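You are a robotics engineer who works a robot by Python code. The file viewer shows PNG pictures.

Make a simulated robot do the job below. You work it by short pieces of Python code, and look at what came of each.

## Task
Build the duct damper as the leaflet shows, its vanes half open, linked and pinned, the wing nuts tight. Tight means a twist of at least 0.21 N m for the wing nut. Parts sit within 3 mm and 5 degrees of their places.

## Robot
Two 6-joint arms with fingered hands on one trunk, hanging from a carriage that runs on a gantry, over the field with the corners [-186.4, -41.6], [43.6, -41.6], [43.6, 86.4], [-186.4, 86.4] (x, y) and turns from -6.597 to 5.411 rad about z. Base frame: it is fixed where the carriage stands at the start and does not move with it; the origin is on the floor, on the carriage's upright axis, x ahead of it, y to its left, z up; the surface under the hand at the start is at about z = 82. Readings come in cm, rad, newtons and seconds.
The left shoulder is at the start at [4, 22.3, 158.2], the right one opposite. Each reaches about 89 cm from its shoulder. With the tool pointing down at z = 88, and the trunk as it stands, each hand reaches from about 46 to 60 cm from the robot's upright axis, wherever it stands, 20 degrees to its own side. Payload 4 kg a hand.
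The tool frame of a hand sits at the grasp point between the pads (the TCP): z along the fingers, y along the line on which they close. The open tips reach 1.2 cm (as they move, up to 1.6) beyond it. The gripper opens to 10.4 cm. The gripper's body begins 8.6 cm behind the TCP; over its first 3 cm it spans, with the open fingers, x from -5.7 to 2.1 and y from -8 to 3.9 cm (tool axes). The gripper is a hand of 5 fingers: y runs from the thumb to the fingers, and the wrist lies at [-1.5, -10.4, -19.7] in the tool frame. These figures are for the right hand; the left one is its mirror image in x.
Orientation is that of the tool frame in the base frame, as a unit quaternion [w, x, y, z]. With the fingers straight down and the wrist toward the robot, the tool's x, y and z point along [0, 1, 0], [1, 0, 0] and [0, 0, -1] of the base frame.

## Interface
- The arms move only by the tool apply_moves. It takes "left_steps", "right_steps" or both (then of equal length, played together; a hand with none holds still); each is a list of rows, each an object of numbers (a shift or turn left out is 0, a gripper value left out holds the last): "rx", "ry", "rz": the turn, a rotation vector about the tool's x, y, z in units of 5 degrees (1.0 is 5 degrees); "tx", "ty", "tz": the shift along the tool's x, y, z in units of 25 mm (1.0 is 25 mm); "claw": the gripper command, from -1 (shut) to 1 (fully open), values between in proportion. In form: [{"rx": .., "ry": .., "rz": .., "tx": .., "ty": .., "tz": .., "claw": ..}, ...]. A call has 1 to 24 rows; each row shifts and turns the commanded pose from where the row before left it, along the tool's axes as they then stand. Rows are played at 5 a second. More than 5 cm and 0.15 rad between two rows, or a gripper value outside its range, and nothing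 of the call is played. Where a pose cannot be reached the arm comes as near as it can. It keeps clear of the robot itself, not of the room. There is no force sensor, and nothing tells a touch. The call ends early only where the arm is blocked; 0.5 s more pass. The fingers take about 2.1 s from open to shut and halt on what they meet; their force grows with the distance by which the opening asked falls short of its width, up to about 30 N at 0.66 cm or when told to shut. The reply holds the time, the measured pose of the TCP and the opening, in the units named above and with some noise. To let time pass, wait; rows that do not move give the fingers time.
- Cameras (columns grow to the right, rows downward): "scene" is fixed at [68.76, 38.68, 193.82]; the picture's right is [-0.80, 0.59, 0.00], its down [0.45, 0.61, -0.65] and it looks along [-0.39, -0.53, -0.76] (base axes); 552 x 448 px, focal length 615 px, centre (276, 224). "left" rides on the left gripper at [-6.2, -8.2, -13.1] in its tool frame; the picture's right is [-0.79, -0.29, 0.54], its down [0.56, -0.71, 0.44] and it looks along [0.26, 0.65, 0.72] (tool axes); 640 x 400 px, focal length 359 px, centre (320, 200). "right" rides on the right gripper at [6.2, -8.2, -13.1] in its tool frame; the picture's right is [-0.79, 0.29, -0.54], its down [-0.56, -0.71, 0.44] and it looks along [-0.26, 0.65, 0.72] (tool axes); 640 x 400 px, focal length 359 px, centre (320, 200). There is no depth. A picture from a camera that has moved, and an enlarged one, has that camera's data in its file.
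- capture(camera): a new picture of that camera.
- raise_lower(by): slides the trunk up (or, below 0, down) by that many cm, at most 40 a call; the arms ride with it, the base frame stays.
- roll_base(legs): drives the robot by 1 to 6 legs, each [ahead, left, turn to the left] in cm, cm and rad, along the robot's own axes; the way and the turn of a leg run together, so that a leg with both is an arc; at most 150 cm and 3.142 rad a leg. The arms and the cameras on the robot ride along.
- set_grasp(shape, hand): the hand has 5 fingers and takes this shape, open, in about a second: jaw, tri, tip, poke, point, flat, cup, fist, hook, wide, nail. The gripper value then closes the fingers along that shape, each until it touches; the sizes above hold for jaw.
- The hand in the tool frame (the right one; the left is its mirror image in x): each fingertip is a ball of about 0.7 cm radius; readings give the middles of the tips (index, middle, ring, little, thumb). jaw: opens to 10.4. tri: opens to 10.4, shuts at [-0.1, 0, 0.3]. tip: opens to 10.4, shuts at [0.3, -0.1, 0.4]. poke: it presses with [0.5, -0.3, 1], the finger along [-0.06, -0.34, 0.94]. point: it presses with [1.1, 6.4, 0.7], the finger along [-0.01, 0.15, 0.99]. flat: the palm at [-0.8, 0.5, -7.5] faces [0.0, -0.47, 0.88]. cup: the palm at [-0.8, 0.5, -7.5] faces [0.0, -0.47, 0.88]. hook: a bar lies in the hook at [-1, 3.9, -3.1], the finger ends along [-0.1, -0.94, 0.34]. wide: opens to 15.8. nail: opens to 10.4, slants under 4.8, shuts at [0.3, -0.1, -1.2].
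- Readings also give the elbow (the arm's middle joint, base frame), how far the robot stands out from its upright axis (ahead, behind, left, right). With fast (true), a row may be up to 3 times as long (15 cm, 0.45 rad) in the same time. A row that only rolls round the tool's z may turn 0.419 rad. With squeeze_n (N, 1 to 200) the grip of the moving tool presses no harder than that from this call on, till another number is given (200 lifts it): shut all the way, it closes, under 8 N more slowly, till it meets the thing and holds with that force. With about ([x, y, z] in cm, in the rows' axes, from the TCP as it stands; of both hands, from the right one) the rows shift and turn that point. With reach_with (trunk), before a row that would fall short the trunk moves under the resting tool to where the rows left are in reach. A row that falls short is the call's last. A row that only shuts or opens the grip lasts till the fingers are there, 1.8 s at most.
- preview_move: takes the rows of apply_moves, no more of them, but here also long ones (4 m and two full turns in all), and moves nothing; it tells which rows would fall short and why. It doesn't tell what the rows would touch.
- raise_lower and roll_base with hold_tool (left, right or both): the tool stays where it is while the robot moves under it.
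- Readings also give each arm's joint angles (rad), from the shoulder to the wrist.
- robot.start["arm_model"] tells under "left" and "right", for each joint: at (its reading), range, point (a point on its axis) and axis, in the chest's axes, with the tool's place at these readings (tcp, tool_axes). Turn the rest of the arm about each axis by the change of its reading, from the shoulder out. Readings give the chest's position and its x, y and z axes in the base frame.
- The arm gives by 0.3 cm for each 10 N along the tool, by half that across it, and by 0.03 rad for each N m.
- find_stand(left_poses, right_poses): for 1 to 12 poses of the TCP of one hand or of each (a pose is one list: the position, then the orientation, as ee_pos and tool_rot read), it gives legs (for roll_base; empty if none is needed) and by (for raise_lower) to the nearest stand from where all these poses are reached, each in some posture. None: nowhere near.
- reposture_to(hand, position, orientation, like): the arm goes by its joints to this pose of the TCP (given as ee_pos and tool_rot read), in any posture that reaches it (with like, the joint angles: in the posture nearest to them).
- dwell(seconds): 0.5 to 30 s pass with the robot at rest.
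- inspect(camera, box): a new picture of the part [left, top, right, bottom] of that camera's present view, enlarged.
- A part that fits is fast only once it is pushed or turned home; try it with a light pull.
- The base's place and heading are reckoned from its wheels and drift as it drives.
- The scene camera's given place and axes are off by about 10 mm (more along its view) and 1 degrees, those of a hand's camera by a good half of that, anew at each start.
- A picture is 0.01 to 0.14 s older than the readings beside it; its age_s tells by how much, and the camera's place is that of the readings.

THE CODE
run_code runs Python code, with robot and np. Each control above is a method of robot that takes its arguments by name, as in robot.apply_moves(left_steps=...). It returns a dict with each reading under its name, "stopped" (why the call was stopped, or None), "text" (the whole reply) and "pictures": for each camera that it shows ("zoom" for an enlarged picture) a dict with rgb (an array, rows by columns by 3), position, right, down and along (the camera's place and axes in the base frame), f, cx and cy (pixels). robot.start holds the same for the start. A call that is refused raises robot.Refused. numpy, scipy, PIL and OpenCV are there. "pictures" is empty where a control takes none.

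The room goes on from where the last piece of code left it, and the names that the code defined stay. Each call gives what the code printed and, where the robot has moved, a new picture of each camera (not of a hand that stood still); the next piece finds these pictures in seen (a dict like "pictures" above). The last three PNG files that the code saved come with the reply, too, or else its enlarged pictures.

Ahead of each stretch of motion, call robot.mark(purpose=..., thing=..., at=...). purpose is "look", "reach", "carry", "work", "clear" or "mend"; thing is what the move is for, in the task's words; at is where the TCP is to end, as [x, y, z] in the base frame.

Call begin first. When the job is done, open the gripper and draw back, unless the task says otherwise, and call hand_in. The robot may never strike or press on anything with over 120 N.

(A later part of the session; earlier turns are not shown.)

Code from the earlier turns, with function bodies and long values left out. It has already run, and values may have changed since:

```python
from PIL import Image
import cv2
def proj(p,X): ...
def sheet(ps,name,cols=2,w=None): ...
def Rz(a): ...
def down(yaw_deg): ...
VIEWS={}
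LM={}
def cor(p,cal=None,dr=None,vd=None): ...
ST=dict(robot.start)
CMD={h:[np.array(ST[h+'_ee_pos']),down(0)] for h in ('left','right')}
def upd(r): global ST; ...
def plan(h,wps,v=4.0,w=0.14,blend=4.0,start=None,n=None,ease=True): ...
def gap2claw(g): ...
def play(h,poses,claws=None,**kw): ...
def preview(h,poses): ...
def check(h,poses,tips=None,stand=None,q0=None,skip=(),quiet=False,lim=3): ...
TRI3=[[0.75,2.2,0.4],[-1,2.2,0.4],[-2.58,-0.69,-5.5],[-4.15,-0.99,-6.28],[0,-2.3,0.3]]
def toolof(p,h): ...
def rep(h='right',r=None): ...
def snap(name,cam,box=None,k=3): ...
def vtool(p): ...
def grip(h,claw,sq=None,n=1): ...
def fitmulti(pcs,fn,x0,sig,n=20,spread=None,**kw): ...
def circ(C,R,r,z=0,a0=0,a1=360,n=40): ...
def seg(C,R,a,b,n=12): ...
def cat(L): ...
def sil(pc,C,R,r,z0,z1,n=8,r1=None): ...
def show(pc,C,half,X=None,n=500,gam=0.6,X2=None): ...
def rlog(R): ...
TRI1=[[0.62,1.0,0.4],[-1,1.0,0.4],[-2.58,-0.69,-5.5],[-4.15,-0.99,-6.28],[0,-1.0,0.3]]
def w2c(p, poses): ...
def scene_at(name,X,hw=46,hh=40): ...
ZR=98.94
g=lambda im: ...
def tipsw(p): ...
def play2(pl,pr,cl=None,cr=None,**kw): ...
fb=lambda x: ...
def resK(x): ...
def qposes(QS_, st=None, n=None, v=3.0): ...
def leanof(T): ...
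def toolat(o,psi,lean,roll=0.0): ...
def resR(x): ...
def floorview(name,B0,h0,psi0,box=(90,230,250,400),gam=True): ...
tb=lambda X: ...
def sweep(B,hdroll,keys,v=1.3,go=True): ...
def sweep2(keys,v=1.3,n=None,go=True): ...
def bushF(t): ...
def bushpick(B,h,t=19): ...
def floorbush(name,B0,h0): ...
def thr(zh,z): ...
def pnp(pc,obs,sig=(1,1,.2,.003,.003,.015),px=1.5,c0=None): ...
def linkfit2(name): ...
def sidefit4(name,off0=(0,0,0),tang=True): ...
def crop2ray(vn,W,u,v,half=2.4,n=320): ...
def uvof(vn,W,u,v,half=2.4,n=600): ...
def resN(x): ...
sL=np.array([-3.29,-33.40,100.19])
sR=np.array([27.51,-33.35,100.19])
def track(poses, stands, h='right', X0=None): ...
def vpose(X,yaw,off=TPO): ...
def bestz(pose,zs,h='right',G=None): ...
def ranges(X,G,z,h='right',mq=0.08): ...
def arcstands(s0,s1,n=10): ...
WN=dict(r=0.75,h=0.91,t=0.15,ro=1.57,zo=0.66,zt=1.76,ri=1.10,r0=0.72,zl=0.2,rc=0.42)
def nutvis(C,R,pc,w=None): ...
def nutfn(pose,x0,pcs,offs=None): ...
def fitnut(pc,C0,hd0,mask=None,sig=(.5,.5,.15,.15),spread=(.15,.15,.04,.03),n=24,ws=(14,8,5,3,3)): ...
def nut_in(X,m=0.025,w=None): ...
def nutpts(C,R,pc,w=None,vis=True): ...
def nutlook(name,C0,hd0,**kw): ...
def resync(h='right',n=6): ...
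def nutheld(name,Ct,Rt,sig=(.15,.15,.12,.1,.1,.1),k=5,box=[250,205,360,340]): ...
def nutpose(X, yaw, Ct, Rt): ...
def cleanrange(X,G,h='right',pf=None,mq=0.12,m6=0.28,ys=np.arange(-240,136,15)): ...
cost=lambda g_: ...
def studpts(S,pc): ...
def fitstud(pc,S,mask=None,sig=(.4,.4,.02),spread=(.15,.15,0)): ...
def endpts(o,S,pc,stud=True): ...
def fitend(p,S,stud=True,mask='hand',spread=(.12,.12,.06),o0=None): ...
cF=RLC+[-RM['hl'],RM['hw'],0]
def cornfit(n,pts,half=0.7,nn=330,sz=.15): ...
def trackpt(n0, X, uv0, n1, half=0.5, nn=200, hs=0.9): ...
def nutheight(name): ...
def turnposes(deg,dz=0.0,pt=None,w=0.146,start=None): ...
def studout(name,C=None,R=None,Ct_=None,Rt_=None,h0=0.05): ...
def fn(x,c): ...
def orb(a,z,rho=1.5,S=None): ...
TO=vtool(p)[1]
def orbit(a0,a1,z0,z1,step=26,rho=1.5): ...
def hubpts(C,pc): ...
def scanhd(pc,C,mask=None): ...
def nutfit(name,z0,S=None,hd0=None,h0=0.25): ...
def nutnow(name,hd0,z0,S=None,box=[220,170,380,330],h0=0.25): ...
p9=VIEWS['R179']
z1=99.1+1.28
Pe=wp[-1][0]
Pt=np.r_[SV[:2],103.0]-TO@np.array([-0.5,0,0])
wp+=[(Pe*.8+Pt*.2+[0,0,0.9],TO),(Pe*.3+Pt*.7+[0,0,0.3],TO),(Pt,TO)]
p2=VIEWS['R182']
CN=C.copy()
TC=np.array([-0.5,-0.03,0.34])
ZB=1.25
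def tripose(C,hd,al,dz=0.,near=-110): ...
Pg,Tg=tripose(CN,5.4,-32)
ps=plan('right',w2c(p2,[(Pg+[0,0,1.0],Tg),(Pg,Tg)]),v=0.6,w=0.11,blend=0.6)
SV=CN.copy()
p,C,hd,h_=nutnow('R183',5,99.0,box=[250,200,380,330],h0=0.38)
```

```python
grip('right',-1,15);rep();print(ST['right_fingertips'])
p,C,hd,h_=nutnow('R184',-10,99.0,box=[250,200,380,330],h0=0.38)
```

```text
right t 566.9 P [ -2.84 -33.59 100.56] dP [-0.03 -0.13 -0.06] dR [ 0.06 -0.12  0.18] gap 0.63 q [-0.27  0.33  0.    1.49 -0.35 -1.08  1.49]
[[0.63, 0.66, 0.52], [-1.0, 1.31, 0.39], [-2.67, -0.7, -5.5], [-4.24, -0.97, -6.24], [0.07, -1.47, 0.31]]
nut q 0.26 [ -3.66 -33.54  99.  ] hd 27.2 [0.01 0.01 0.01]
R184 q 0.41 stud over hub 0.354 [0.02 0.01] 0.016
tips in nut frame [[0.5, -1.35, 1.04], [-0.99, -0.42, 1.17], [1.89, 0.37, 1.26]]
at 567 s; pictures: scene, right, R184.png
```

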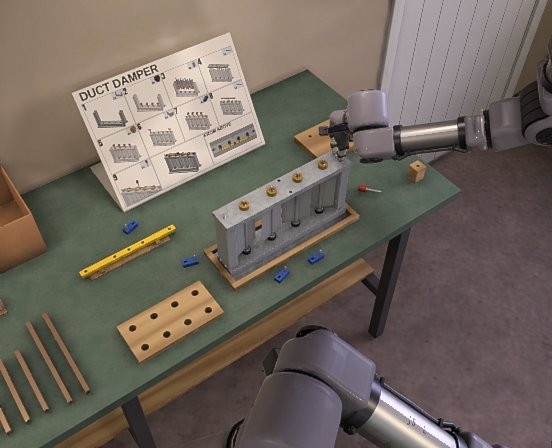

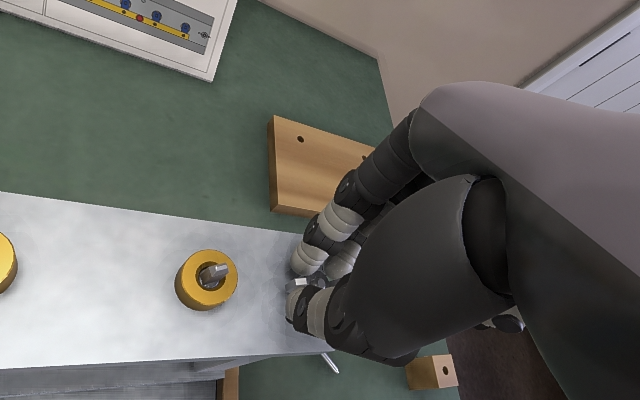

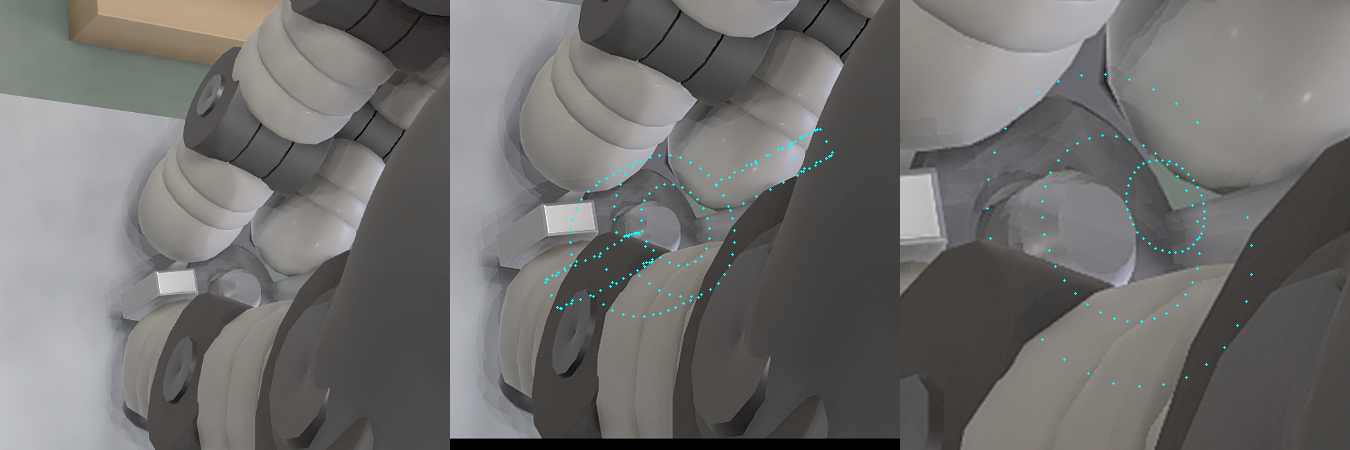

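```python
def wingtop(C,hd,pc,sx=1):
    R=Rz(np.radians(hd));t=WN['t']-.01;a,b_,z=WN['ri'],WN['ro']-.02,WN['zt']
    return cat([seg(C,R,[sx*a,s_*t,z],[sx*b_,s_*t,z],8) for s_ in (-1,1)]+[seg(C,R,[sx*r_,-t,z],[sx*r_,t,z],6) for r_ in (a,b_)])
def bushpts(U,pc):
    I=np.eye(3);a=np.degrees(np.arctan2(*(pc['position']-U)[1::-1]))
    return cat([circ(U,I,1.085,1.02,a+90,a+270,24),circ(U,I,0.58,1.04,a-100,a+100,20),circ(U,I,1.09,0.02,a-85,a+85,24)]+sil(pc,U,I,1.1,0.08,0.95,6))
def viewoff(name,k,o0=np.zeros(3)):
    p=VIEWS[name];pc=cor(p);U=np.r_[LM['u%d'%k][:2],ZR]
    x,q,sd=fitmulti([pc],lambda x,c:bushpts(U+x,c),o0,[.4,.4,.01],n=20,spread=[.12,.12,0],gmin=0.008,ws=(12,8,5,3,3));print('bush q %.2f'%q,x);return x
def wingangle(name,k,S,hd0,span=30):
    p=VIEWS[name];pc=cor(p);o=viewoff(name,k);C=S+o
    x,q,sd=fitmulti([pc],lambda x,c:wingtop(C+np.r_[x[1:],0],hd0+x[0],c),np.zeros(3),[span,.025,.025],n=50,spread=[span/2,0,0],gmin=0.01,ws=(8,5,3,2.5));hd=hd0+x[0]
    P,Tt=vtool(p);yaw=np.degrees(np.arctan2(Tt[1,1],Tt[0,1]))
    print('wing q %.2f hd %.1f'%(q,hd),x[1:],'yaw %.1f'%yaw,'axis in tool',(Tt.T@(C-P)).round(2),'tips in nut frame',((tipsw(p)[[0,1,4]]-C)@Rz(np.radians(hd))).round(2).tolist())
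    return hd,show(pc,C+[0,0,1.3],2.6,wingtop(C+np.r_[x[1:],0],hd,pc)[0],520)
p=snap('R184r','right',[140,150,400,360],5);o=viewoff('R184r',4)
pc=cor(p);x,q,sd=fitmulti([pc],lambda x,c:wingtop(SV+np.r_[x,0],5.2,c),np.zeros(2),[.3,.3],n=50,spread=[.12,.12],gmin=0.01,ws=(8,5,3,2.5));print(q,x)
SN=SV+np.r_[x,0]-o;print(SN)
hd,imA=wingangle('R184r',4,SN,5.)
ps=turnposes(-20,0,TC,w=0.08);play('right',ps);rep();print(ST['right_fingertips'])
p=snap('R185r','right',[140,150,400,400],5);hd,imB=wingangle('R185r',4,SN,-5.,20);sheet([imA,imB],'R185.png')
```

```text
bush q 0.72 [ 0.04 -0.08  0.  ]
0.8571428571428571 [ 0.02 -0.07]
[ -3.29 -33.31  99.  ]
bush q 0.72 [ 0.04 -0.08  0.  ]
wing q 0.82 hd 5.6 [ 0.01 -0.  ] yaw -116.4 axis in tool [-0.45 -0.05  1.56] tips in nut frame [[0.54, -1.18, 1.04], [-1.19, -0.87, 1.17], [1.19, 0.92, 1.26]]
right t 568.6 P [ -2.97 -33.63 100.65] dP [-0.05 -0.03  0.03] dR [ 0.01 -0.14 -0.25] gap 0.29 q [-0.16  0.29  0.    1.41 -0.37 -1.31  1.74]
[[0.6, 0.3, 0.21], [-1.02, 0.85, 0.44], [-2.72, -0.51, -6.48], [-4.35, -0.77, -7.0], [-0.21, -0.63, 0.17]]
bush q 0.74 [ 0.03 -0.02  0.  ]
wing q 0.39 hd 15.4 [0. 0.] yaw -136.8 axis in tool [-0.43 -0.04  1.66] tips in nut frame [[0.17, -1.07, 1.44], [-1.07, 0.11, 1.21], [0.62, 0.08, 1.49]]
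at 569 s; pictures: scene, right, R185.png
```

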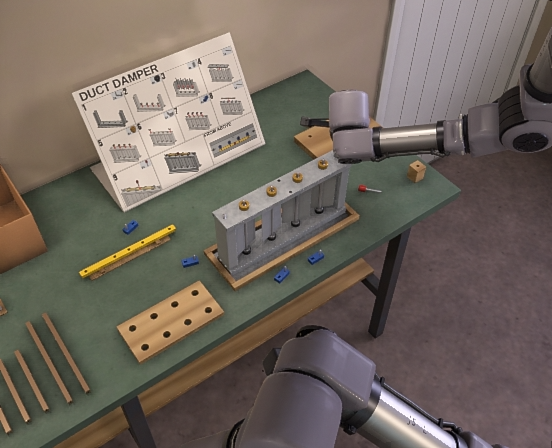

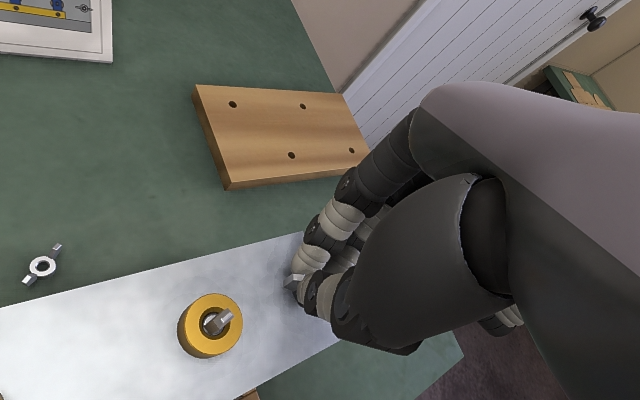

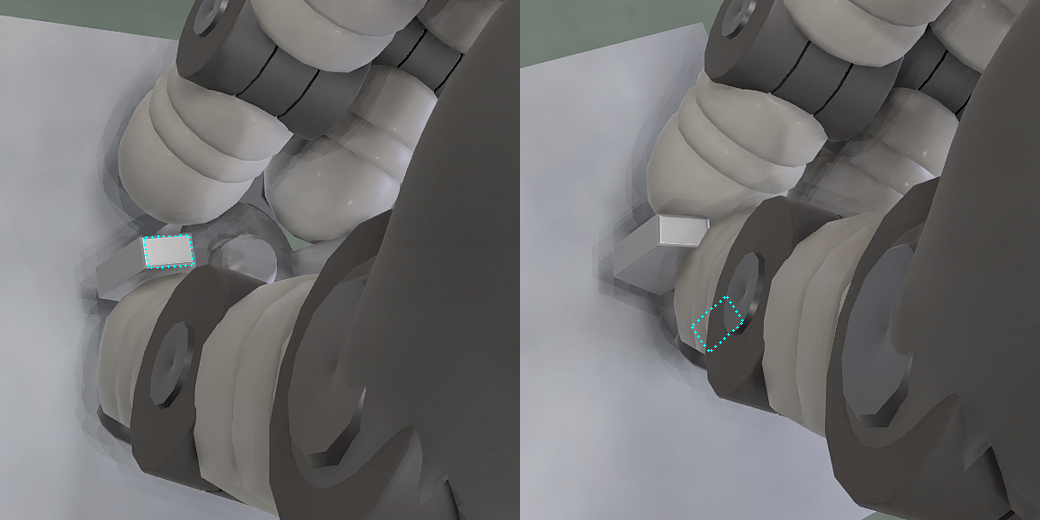

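```python
hd,imB=wingangle('R185r',4,SN,-25.,10);sheet([imA,imB],'R185b.png');print(ST['text'][300:900])
```

```text
bush q 0.74 [ 0.03 -0.02  0.  ]
wing q 0.89 hd -22.7 [ 0.04 -0.02] yaw -136.8 axis in tool [-0.43 -0.04  1.66] tips in nut frame [[0.79, -0.74, 1.44], [-0.91, -0.58, 1.21], [0.44, 0.44, 1.49]]
.278, 0.192, -1.721, 0.482]
left_elbow: [34.14, 42.39, 128.19]
right_ee_pos: [-3.0, -33.69, 100.68]
right_tool_rot: [-0.002, 0.917, -0.398, 0.001]
right_finger_gap: 0.29
right_shape: tri
right_fingertips: [[0.6, 0.3, 0.21], [-1.02, 0.85, 0.44], [-2.72, -0.51, -6.48], [-4.35, -0.77, -7.0], [-0.21, -0.63, 0.17]]
right_joint angles: [-0.161, 0.286, 0.0, 1.414, -0.37, -1.307, 1.738]
right_elbow: [-11.8, 0.27, 129.11]
right joints allow a turn about the tool's z of: [1.571, -4.189]
trunk travel left (down, up): [-79.3, 0.7]
robot x, y, heading: [10.17, 24.25, -0.799]
stands out: [44.2, 9.4, 38.1, 5
at 569 s; pictures: R185b.png
```

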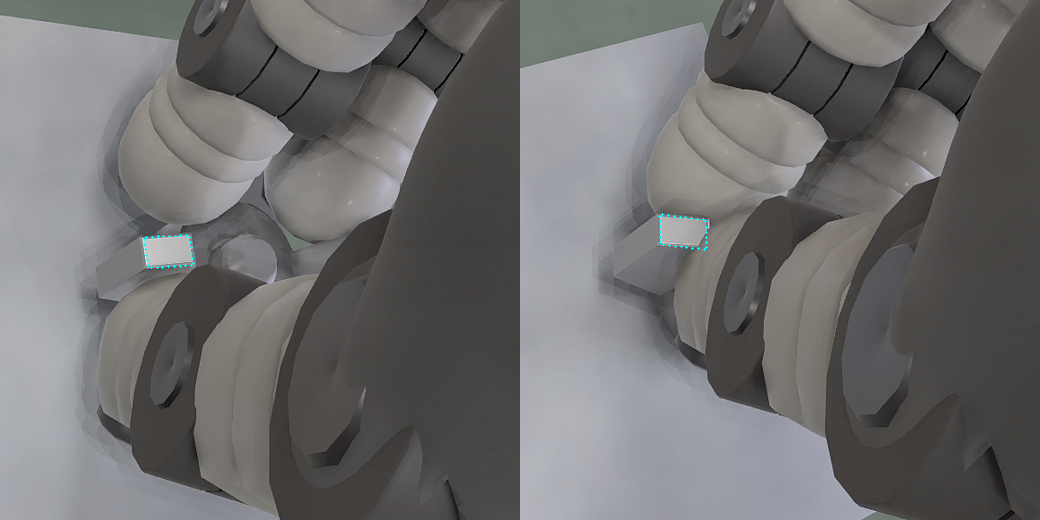

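```python
ps=turnposes(-55,-0.02,TC,w=0.12);check('right',ps,ST['right_fingertips']);play('right',ps);rep();print(ST['right_fingertips'])
p=snap('R186r','right',[180,170,400,400],5);Image.fromarray(g(p['rgb'])).save('R186.png')
```

```text
rows 10 ikerr 0.01 maxdq 0.08 qend [ 0.14  0.29  0.    1.11 -0.11 -1.77  2.43] min|q6| 1.35 margin 0.24(j6) [(-0.4, 'studL', 'tip4', 7), (0.5, 'toprail', 'tip1', 0), (0.8, 'postL', 'tip1', 4), (1.7, 'shaft4', 'thumb', 3), (2.1, 'bush4', 'tip4', 1)]
right t 570.8 P [ -3.4  -33.84 100.62] dP [-0.02 -0.15  0.02] dR [-0.02 -0.35  0.05] gap 0.26 q [ 0.14  0.3   0.    1.11 -0.11 -1.76  2.43]
[[0.6, 0.3, 0.21], [-1.02, 0.85, 0.44], [-2.72, -0.51, -6.48], [-4.35, -0.77, -7.0], [-0.21, -0.63, 0.17]]
at 571 s; pictures: scene, right, R186.png
```

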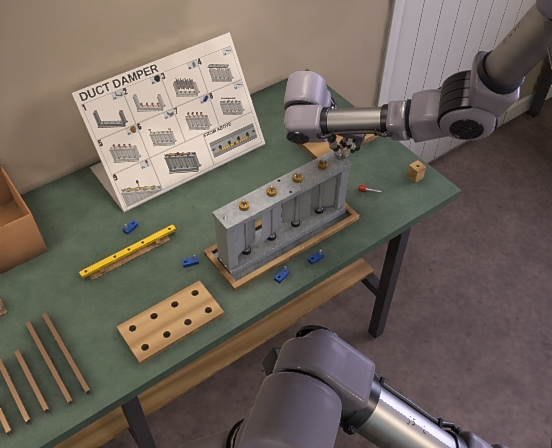

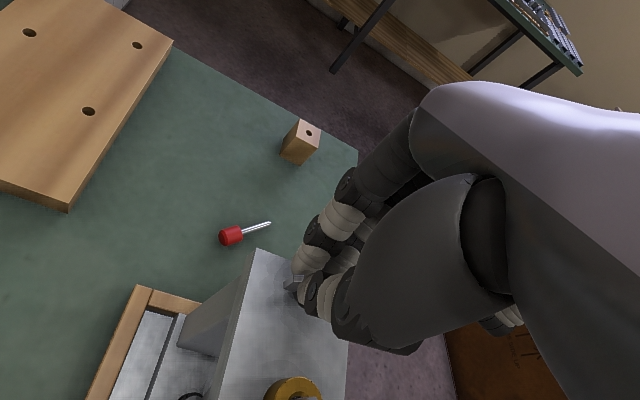

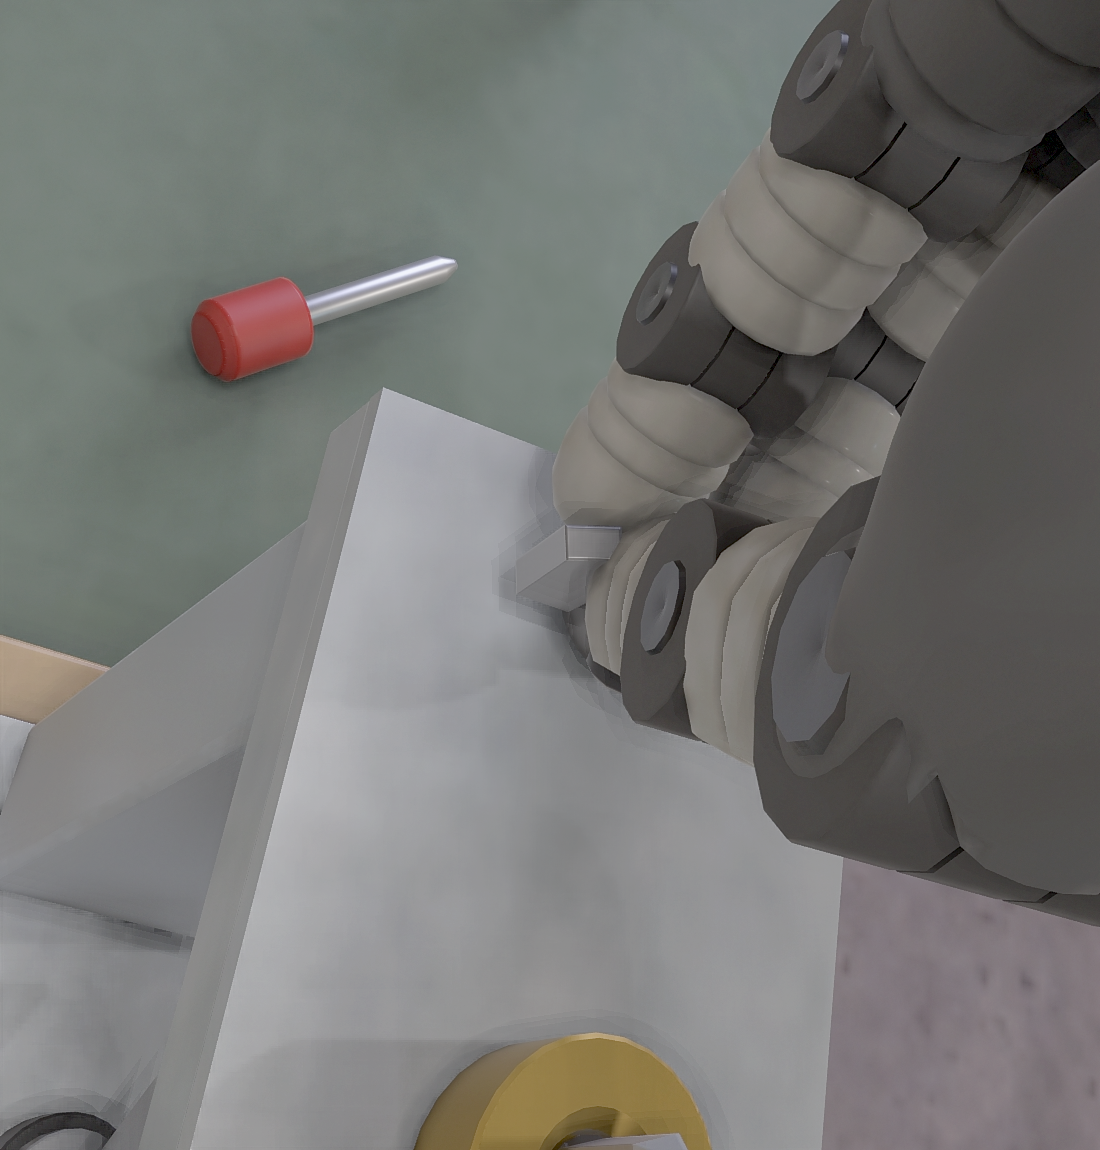

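```python
grip('right',gap2claw(2.3),15);print(ST['right_fingertips'])
p=snap('R187','right',[180,170,400,400],5);SV=SN.copy();C,hd,h_=nutfit('R187',99.0,hd0=-77,h0=0.4)
```

```text
[[0.73, 1.89, 0.41], [-1.03, 1.89, 0.38], [-2.55, -0.75, -5.51], [-4.15, -1.03, -6.19], [-0.06, -2.0, 0.31]]
nut q 0.57 [ -3.31 -33.48  99.  ] hd -77.3 [0.01 0.01 0.01]
R187 q 0.82 stud over hub 0.403 [ 0. -0.] 0.012
tips in nut frame [[0.15, -2.32, 1.07], [-1.46, -1.6, 1.11], [1.01, 1.56, 1.2]]
at 572 s; pictures: scene, right, R187.png
```

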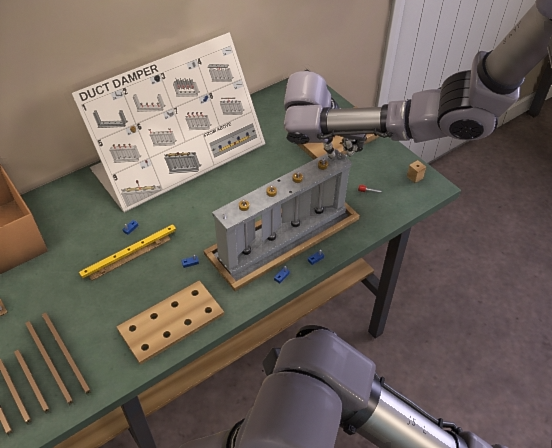

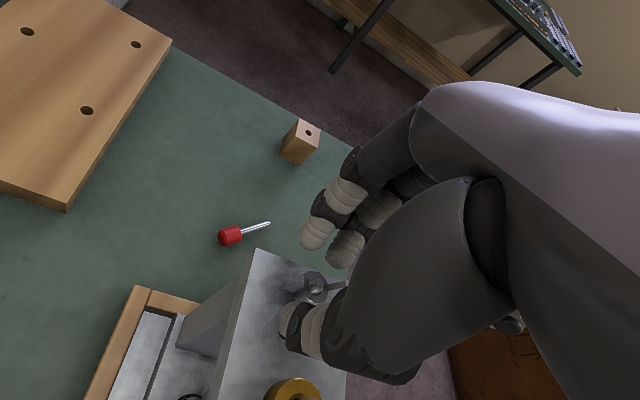

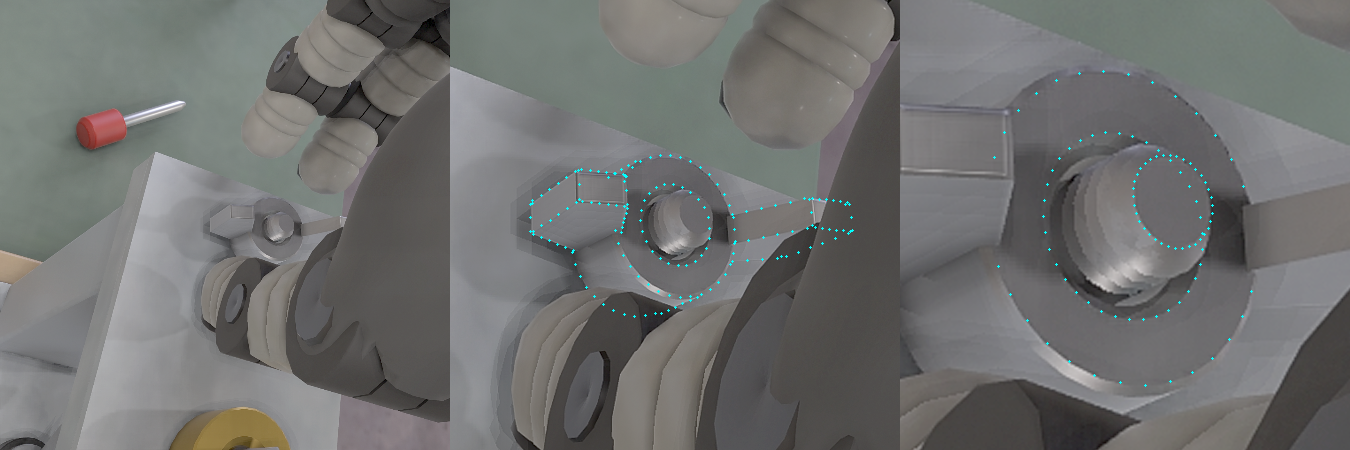

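```python
p7=VIEWS['R187'];CN=C.copy();ZB=1.0
P0,T0=vtool(p7);y0=np.degrees(np.arctan2(T0[1,1],T0[0,1]))%360-360;y1=-77.3+180+90-33-180;print(y0,y1)
def tp(yaw,dz,C=None): T=down(yaw);return (CN if C is None else C)+[0,0,ZB+dz]-T@TC,T
wp=[tp(y0+3,0.9),tp(y0+12,1.75)]+[tp(y,1.85) for y in np.linspace(y0+25,y1-14,8)]+[tp(y1-4,1.5),tp(y1,0.7),tp(y1,0)]
ps=plan('right',w2c(p7,wp),v=0.9,w=0.146,blend=0.3);check('right',ps,ST['right_fingertips']);print(preview('right',ps)[:30])
play('right',ps);rep();print(ST['right_fingertips'])
p=snap('R188','right',[230,180,400,350],5);C,hd,h_=nutfit('R188',99.0,hd0=103,h0=0.4)
```

```text
-191.34807739462153 -20.30000000000001
rows 24 ikerr 0.01 maxdq 0.29 qend [-0.39  0.76  0.    1.51  1.3  -0.62 -0.83] min|q6| 0.49 margin 0.24(j6) [(0.4, 'toprail', 'tip0', 23), (0.5, 'shaft4', 'f0', 23), (0.7, 'bush4', 'tip0', 23), (0.7, 'studL', 'tip4', 23), (0.8, 'postL', 'tip4', 23)]
every row is in reach
right fi
right t 577.0 P [ -2.97 -33.08 100.26] dP [-0.03 -0.15 -0.18] dR [-0.08 -0.49 -0.1 ] gap 2.42 q [-0.38  0.76  0.    1.49  1.32 -0.61 -0.85]
[[0.73, 1.89, 0.41], [-1.03, 1.89, 0.38], [-2.55, -0.75, -5.51], [-4.15, -1.03, -6.19], [-0.02, -1.97, 0.34]]
nut q 0.58 [ -3.33 -33.31  99.  ] hd 102.6 [0.01 0.01 0.01]
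R188 q 0.78 stud over hub 0.388 [-0.    0.02] 0.013
tips in nut frame [[-0.31, -2.36, 0.88], [-1.78, -1.39, 0.9], [1.17, 1.29, 0.9]]
at 577 s; pictures: scene, right, R188.png
```

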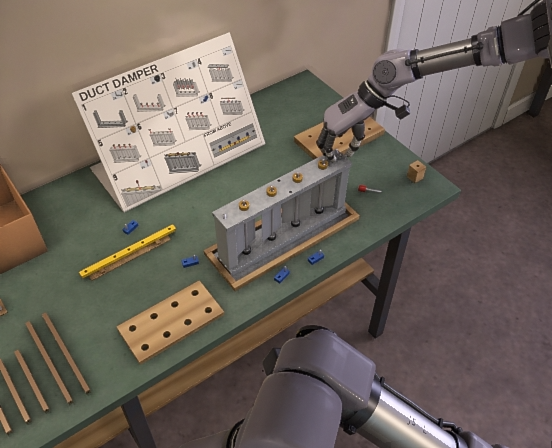

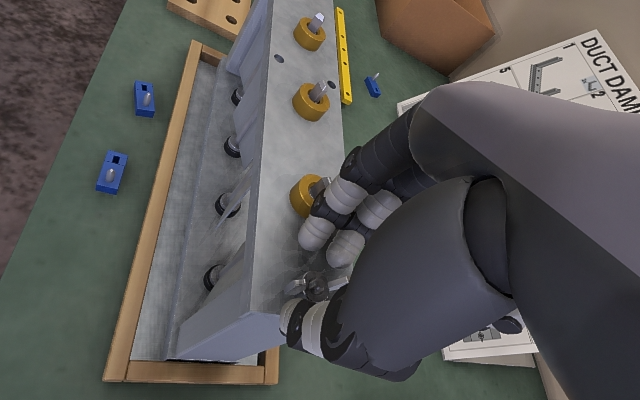

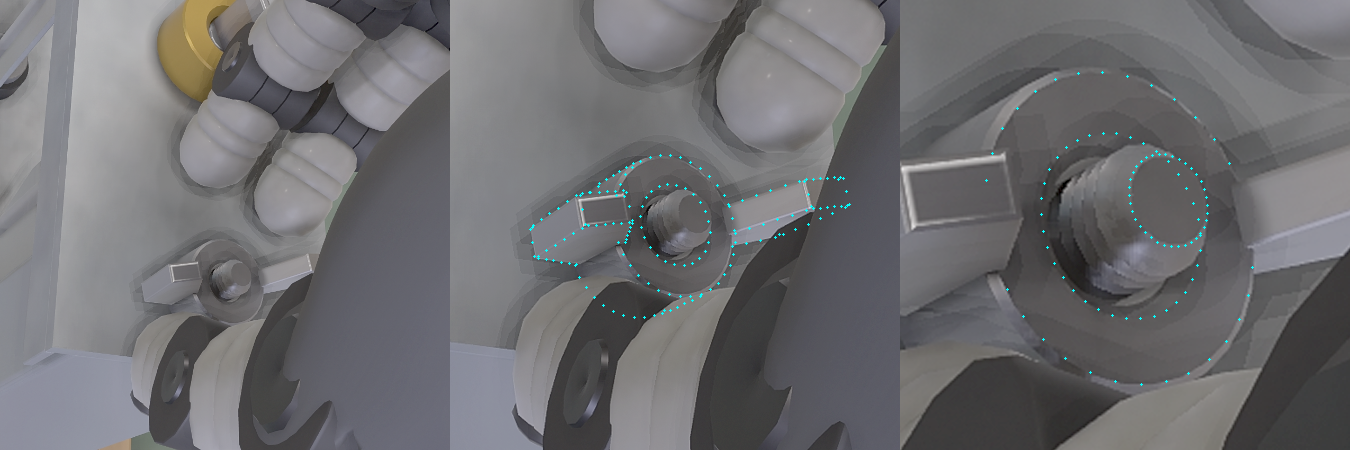

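```python
pcr=snap('R188c','right',[70,0,400,220],5)
d=Rz(np.radians(102.6))@np.array([0.27,0.04,0.08]);print(d)
P0,T0=CMD['right'];play('right',[(P0+d*0.7,T0),(P0+d,T0)]);rep()
pA=snap('R189a','right',[60,0,400,400],4)
grip('right',-1,30);rep();print(ST['right_fingertips'])
p=snap('R189','right',[60,0,400,400],4);hd,imB=wingangle('R189',3,SN,100.,10);sheet([cv2.resize(g(p['rgb']),None,fx=.4,fy=.4,interpolation=cv2.INTER_AREA),imB],'R189.png')
```

```text
[-0.1   0.25  0.08]
right t 577.7 P [ -3.13 -32.82 100.46] dP [-0.09 -0.14 -0.06] dR [-0.02 -0.41 -0.22] gap 2.42 q [-0.39  0.77  0.    1.51  1.32 -0.61 -0.84]
right t 579.0 P [ -3.13 -32.83 100.46] dP [-0.09 -0.15 -0.06] dR [-0.03 -0.41 -0.2 ] gap 0.81 q [-0.39  0.77  0.    1.51  1.32 -0.61 -0.84]
[[0.63, 0.36, 0.32], [-0.95, 1.27, 0.25], [-2.55, -0.75, -5.51], [-4.15, -1.03, -6.19], [-0.03, -1.23, 0.32]]
bush q 0.70 [ 0.19 -0.15  0.  ]
wing q 0.75 hd 99.0 [0.   0.01] yaw -20.7 axis in tool [-0.53  0.24  1.47] tips in nut frame [[0.95, -0.67, 1.15], [-0.87, -0.67, 1.23], [1.17, 1.04, 1.13]]
at 579 s; pictures: scene, right, R189.png
```

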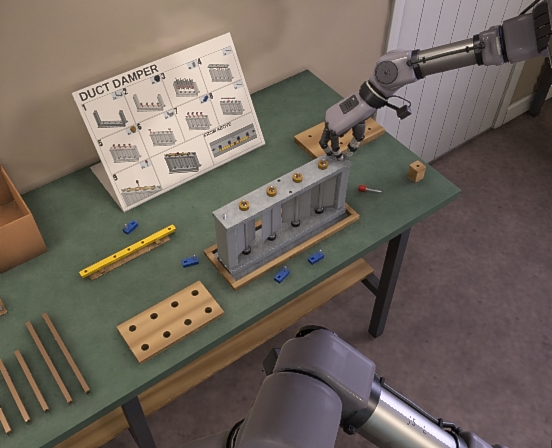

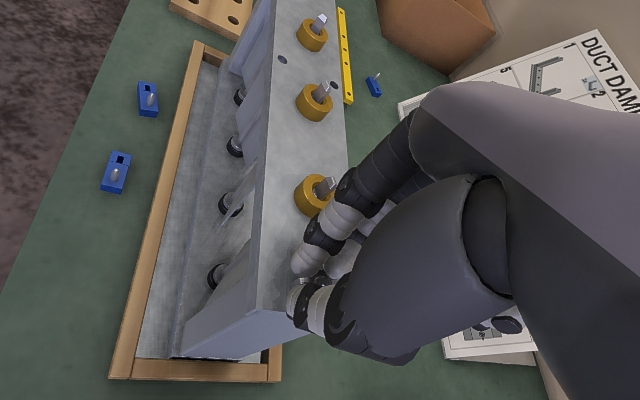

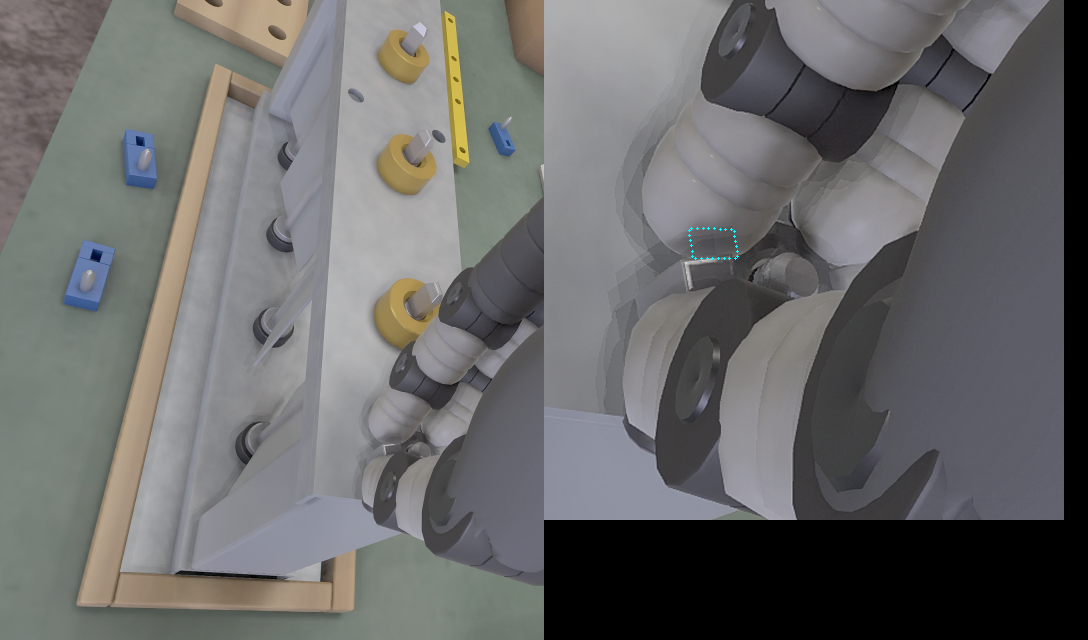

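```python
def wingrel(name,hd0,span=12,z=99.0,S=None,stud=True,box=None):
    p=VIEWS[name];pc=cor(p);C0=np.r_[(SN if S is None else S)[:2],z];I=np.eye(3)
    def fn(x,c):
        C=C0+np.r_[x[1:],0];L=[wingtop(C,hd0+x[0],c)]
        if stud: L.append(circ(C,I,0.205,1.31,0,350,20))
        return cat(L)
    x,q,sd=fitmulti([pc],fn,np.zeros(3),[span,.15,.15],n=80,spread=[span/2,.08,.08],gmin=0.008,ws=(7,4,3,2.5));hd=hd0+x[0];C=C0+np.r_[x[1:],0]
    P,Tt=vtool(p);yaw=np.degrees(np.arctan2(Tt[1,1],Tt[0,1]))
    print('wing q %.2f hd %.1f'%(q,hd),x[1:],'yaw %.1f'%yaw,'alpha %.1f'%((yaw+90-hd+90)%180-90),'axis in tool',(Tt.T@(C-P)).round(2),'tips in nut frame',((tipsw(p)[[0,1,4]]-C)@Rz(np.radians(hd))).round(2).tolist())
    return hd,show(pc,C+[0,0,1.3],2.2,fn(x,pc)[0],520)
hd,imA=wingrel('R189',102.)
def twist(n=8):
    L=[toolof(robot.capture(camera='right')['pictures']['right'],'right') for i in range(n)]
    return np.mean([a for a,b_ in L],0)-CMD['right'][0],np.degrees(np.mean([rlog(b_@CMD['right'][1].T) for a,b_ in L],0)),np.degrees(np.std([rlog(b_@CMD['right'][1].T) for a,b_ in L],0))
print(twist())
ps=turnposes(-35,0,TC,w=0.1);play('right',ps);rep();print(ST['right_fingertips'],twist())
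p=snap('R190','right',[240,200,380,340],6);hd,imB=wingrel('R190',80.,25);sheet([imA,imB,cv2.resize(g(p['rgb']),(520,520),interpolation=cv2.INTER_AREA)],'R190.png',3)
```

```text
wing q 0.90 hd 100.1 [ 0.01 -0.1 ] yaw -20.7 alpha -30.8 axis in tool [-0.56  0.06  1.46] tips in nut frame [[0.87, -0.85, 1.15], [-0.96, -0.83, 1.22], [1.11, 0.85, 1.13]]
(array([-0.16, -0.11, -0.07]), array([-0.06, -0.41, -0.22]), array([0., 0., 0.]))
right t 580.9 P [ -2.76 -32.95 100.47] dP [ 0.05 -0.07 -0.05] dR [-0.37 -0.21  0.23] gap 0.22 q [-0.45  0.57  0.    1.57  0.35 -0.48  0.33]
[[0.46, -0.09, 0.07], [-1.01, 1.04, 0.34], [-2.73, -0.44, -6.61], [-4.28, -0.73, -7.1], [-0.44, -0.39, 0.1]] (array([-0.06, -0.04,  0.04]), array([-0.42, -0.16,  0.2 ]), array([0., 0., 0.]))
wing q 0.50 hd 73.1 [0.03 0.05] yaw -55.3 alpha -38.3 axis in tool [-0.54 -0.06  1.47] tips in nut frame [[0.81, -0.58, 1.4], [-1.04, -0.56, 1.14], [0.29, 0.21, 1.37]]
at 581 s; pictures: scene, right, R190.png
```

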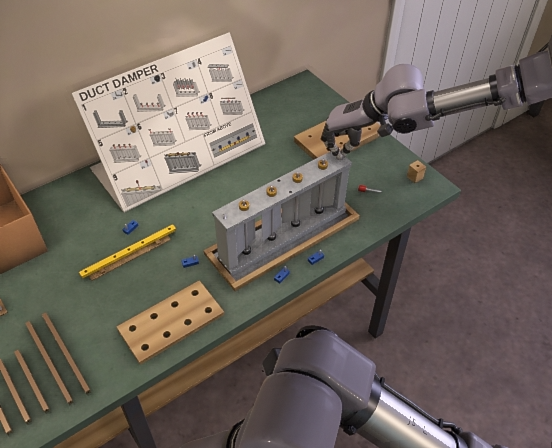

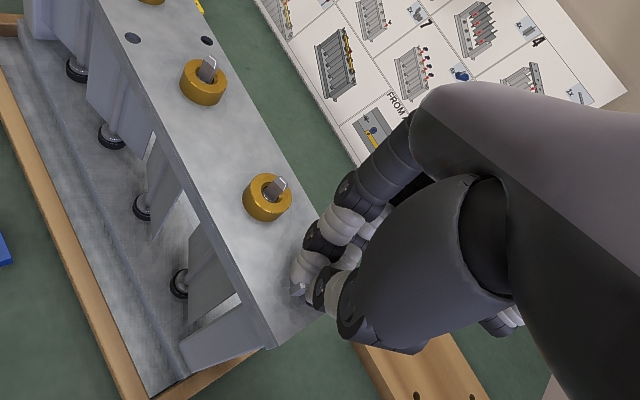

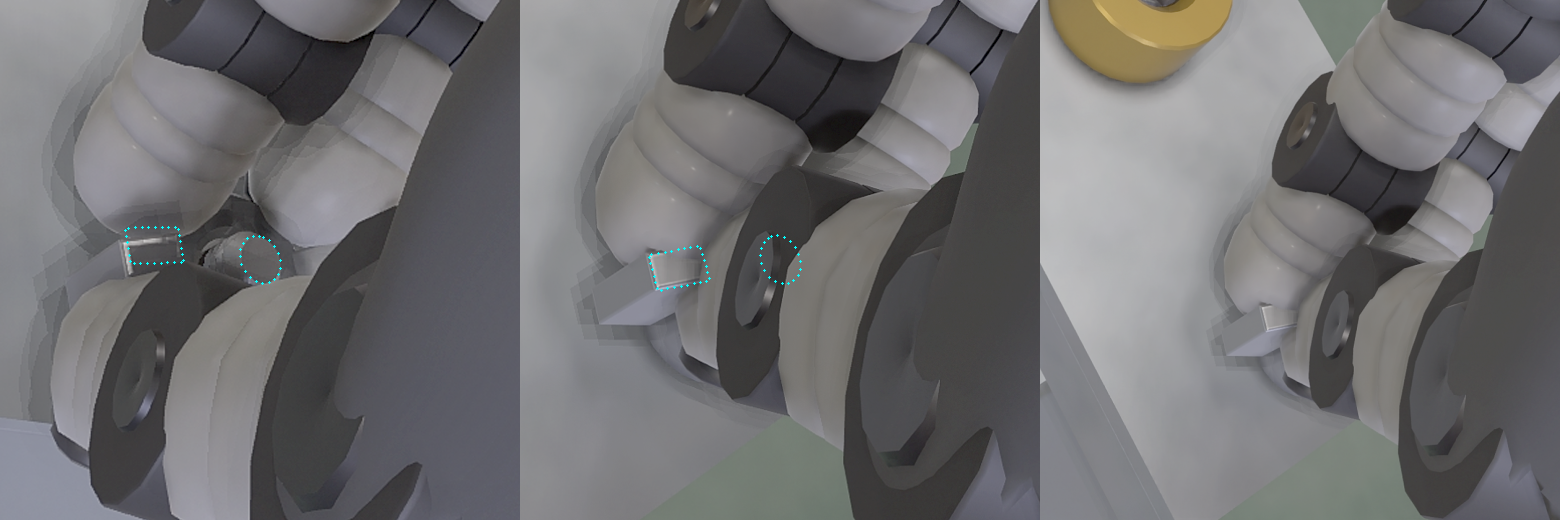

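```python
ps=turnposes(-20,0,TC,w=0.1);play('right',ps);rep();print(ST['right_fingertips'],twist(2)[:2])
p=snap('R191','right',[240,200,380,340],6);hd,imB=wingrel('R191',62.,12,stud=False);pw=snap('R191w','right',[0,0,420,400],3)
sheet([imB,cv2.resize(g(p['rgb']),(520,520),interpolation=cv2.INTER_AREA),cv2.resize(g(scene_at('S191',sL,22,22)['rgb']),(520,520),interpolation=cv2.INTER_CUBIC)],'R191.png',3)
```

```text
right t 582.1 P [ -2.68 -33.1  100.41] dP [ 0.07 -0.07 -0.11] dR [-0.44 -0.25  0.08] gap 0.22 q [-0.43  0.48  0.    1.55 -0.07 -0.6   0.88]
[[0.57, -0.24, 0.12], [-1.02, 1.1, 0.33], [-2.73, -0.44, -6.61], [-4.28, -0.73, -7.1], [-0.44, -0.39, 0.1]] (array([ 0.11,  0.04, -0.08]), array([-0.44, -0.24,  0.09]))
wing q 0.61 hd 54.7 [0.02 0.09] yaw -75.4 alpha -40.1 axis in tool [-0.57 -0.09  1.41] tips in nut frame [[0.98, -0.61, 1.29], [-1.11, -0.61, 1.09], [0.3, 0.16, 1.31]]
at 582 s; pictures: scene, right, R191.png
```

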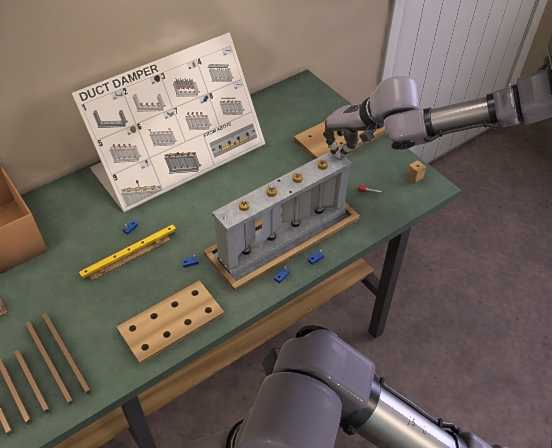

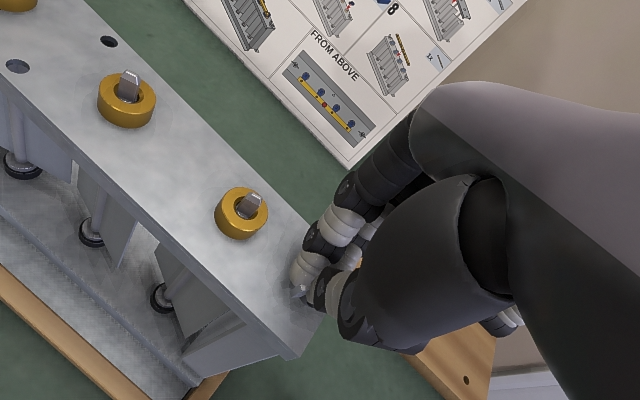

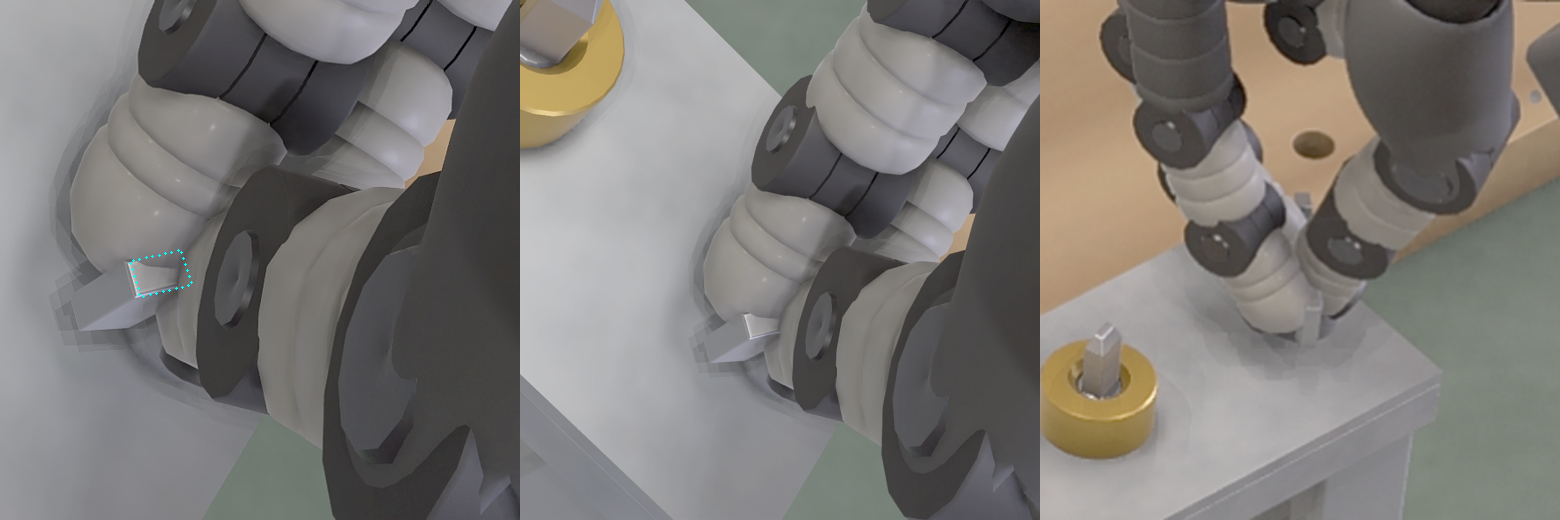

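```python
ps=turnposes(-40,0,TC,w=0.12);play('right',ps);rep();print(ST['right_fingertips'],twist(2)[:2])
p=snap('R192','right',[240,200,380,340],6);hd,imB=wingrel('R192',22.,16,stud=False);pw=snap('R192w','right',[0,0,420,400],3)
sheet([imB,cv2.resize(g(p['rgb']),(520,520),interpolation=cv2.INTER_AREA),cv2.resize(g(scene_at('S192',sL,22,22)['rgb']),(520,520),interpolation=cv2.INTER_CUBIC)],'R192.png',3)
```

```text
right t 583.9 P [ -2.6  -33.68 100.42] dP [ 0.21 -0.3  -0.1 ] dR [-0.38 -0.19  0.37] gap 0.2 q [-0.27  0.33  0.    1.48 -0.37 -1.05  1.49]
[[0.51, -0.45, 0.01], [-1.02, 1.1, 0.33], [-2.73, -0.44, -6.61], [-4.28, -0.73, -7.1], [-0.79, -0.41, 0.08]] (array([ 0.12, -0.32, -0.09]), array([-0.38, -0.19,  0.32]))
wing q 0.64 hd 23.7 [-0.01  0.02] yaw -115.1 alpha -48.9 axis in tool [-0.81 -0.12  1.41] tips in nut frame [[1.12, -0.76, 1.41], [-1.05, -0.63, 1.09], [0.24, 0.19, 1.33]]
at 584 s; pictures: scene, right, R192.png
```

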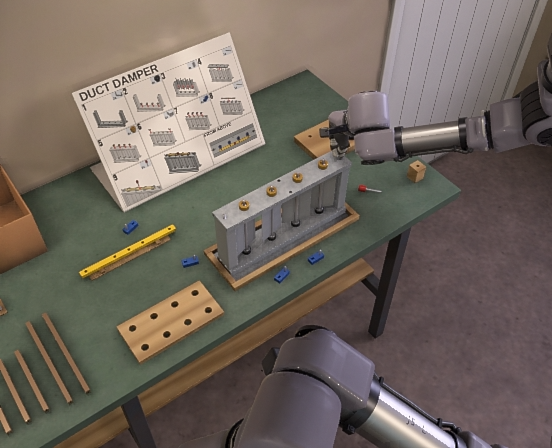

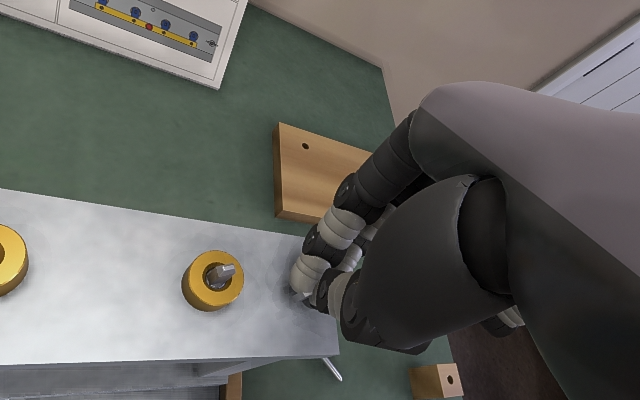

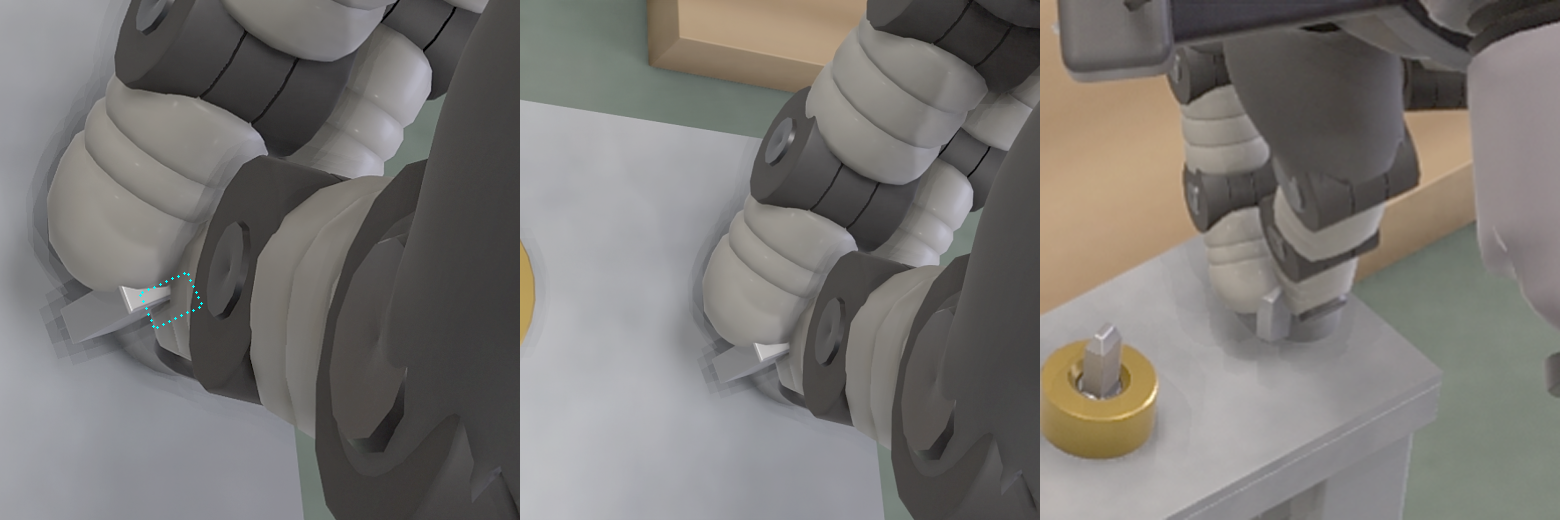

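```python
tw0=twist(3);S192b=snap('S192b','scene',[200,130,370,300],6)
grip('right',gap2claw(2.6),30);rep();print(ST['right_fingertips']);tw1=twist(3);print(tw0[:2],tw1[:2])
p=snap('R193','right',[240,200,380,340],6);C,hd,h_=nutfit('R193',99.0,hd0=20,h0=0.42);pw=snap('R193w','right',[0,0,420,400],3);S193b=snap('S193b','scene',[200,130,370,300],6)
def shiftat(a,b,u,v,r=40):
    f=lambda im:im[int(v-r):int(v+r),int(u-r):int(u+r)].astype(np.float32).mean(2);w=cv2.createHanningWindow((2*r,2*r),cv2.CV_32F)
    return np.round(cv2.phaseCorrelate(f(a['rgb']),f(b['rgb']),w)[0],1)
sc=cor(S193b)
for X in (cF,np.r_[LM['u3'][:2],100],np.r_[LM['u1'][:2],100],sR,[30.2,-27.1,83.5],[19.1,-24.2,83]):
    u,v=proj(sc,np.array(X,float));print(np.round(X,1),shiftat(S192b,S193b,u,v))
```

```text
right t 585.2 P [ -3.68 -33.86 100.75] dP [-0.87 -0.49  0.23] dR [-0.23  0.57  0.09] gap 2.72 q [-0.28  0.34  0.    1.49 -0.36 -1.06  1.49]
[[0.73, 1.97, 0.39], [-0.95, 1.96, 0.45], [-2.59, -0.71, -5.61], [-4.16, -1.0, -6.16], [-0.02, -1.62, 0.05]]
(array([ 0.12, -0.32, -0.09]), array([-0.38, -0.19,  0.32])) (array([-0.87, -0.51,  0.29]), array([-0.23,  0.67,  0.13]))
nut q 0.29 [ -3.26 -33.24  99.  ] hd 27.7 [0.01 0.01 0.01]
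R193 q 0.26 stud over hub 0.403 [ 0.02 -0.02] 0.018
tips in nut frame [[-1.85, -2.16, 1.38], [-2.85, -0.81, 1.33], [0.58, 0.6, 1.68]]
[ -4.5 -30.6  98.9] [2.9 4.4]
[  8.6 -33.4 100. ] [2.8 3.9]
[ 22.6 -33.4 100. ] [2.7 3.8]
[ 27.5 -33.4 100.2] [2.4 4.2]
[ 30.2 -27.1  83.5] [-0. -0.]
[ 19.1 -24.2  83. ] [-0.1  0.1]
at 585 s; pictures: scene, right, left, R193.png
```

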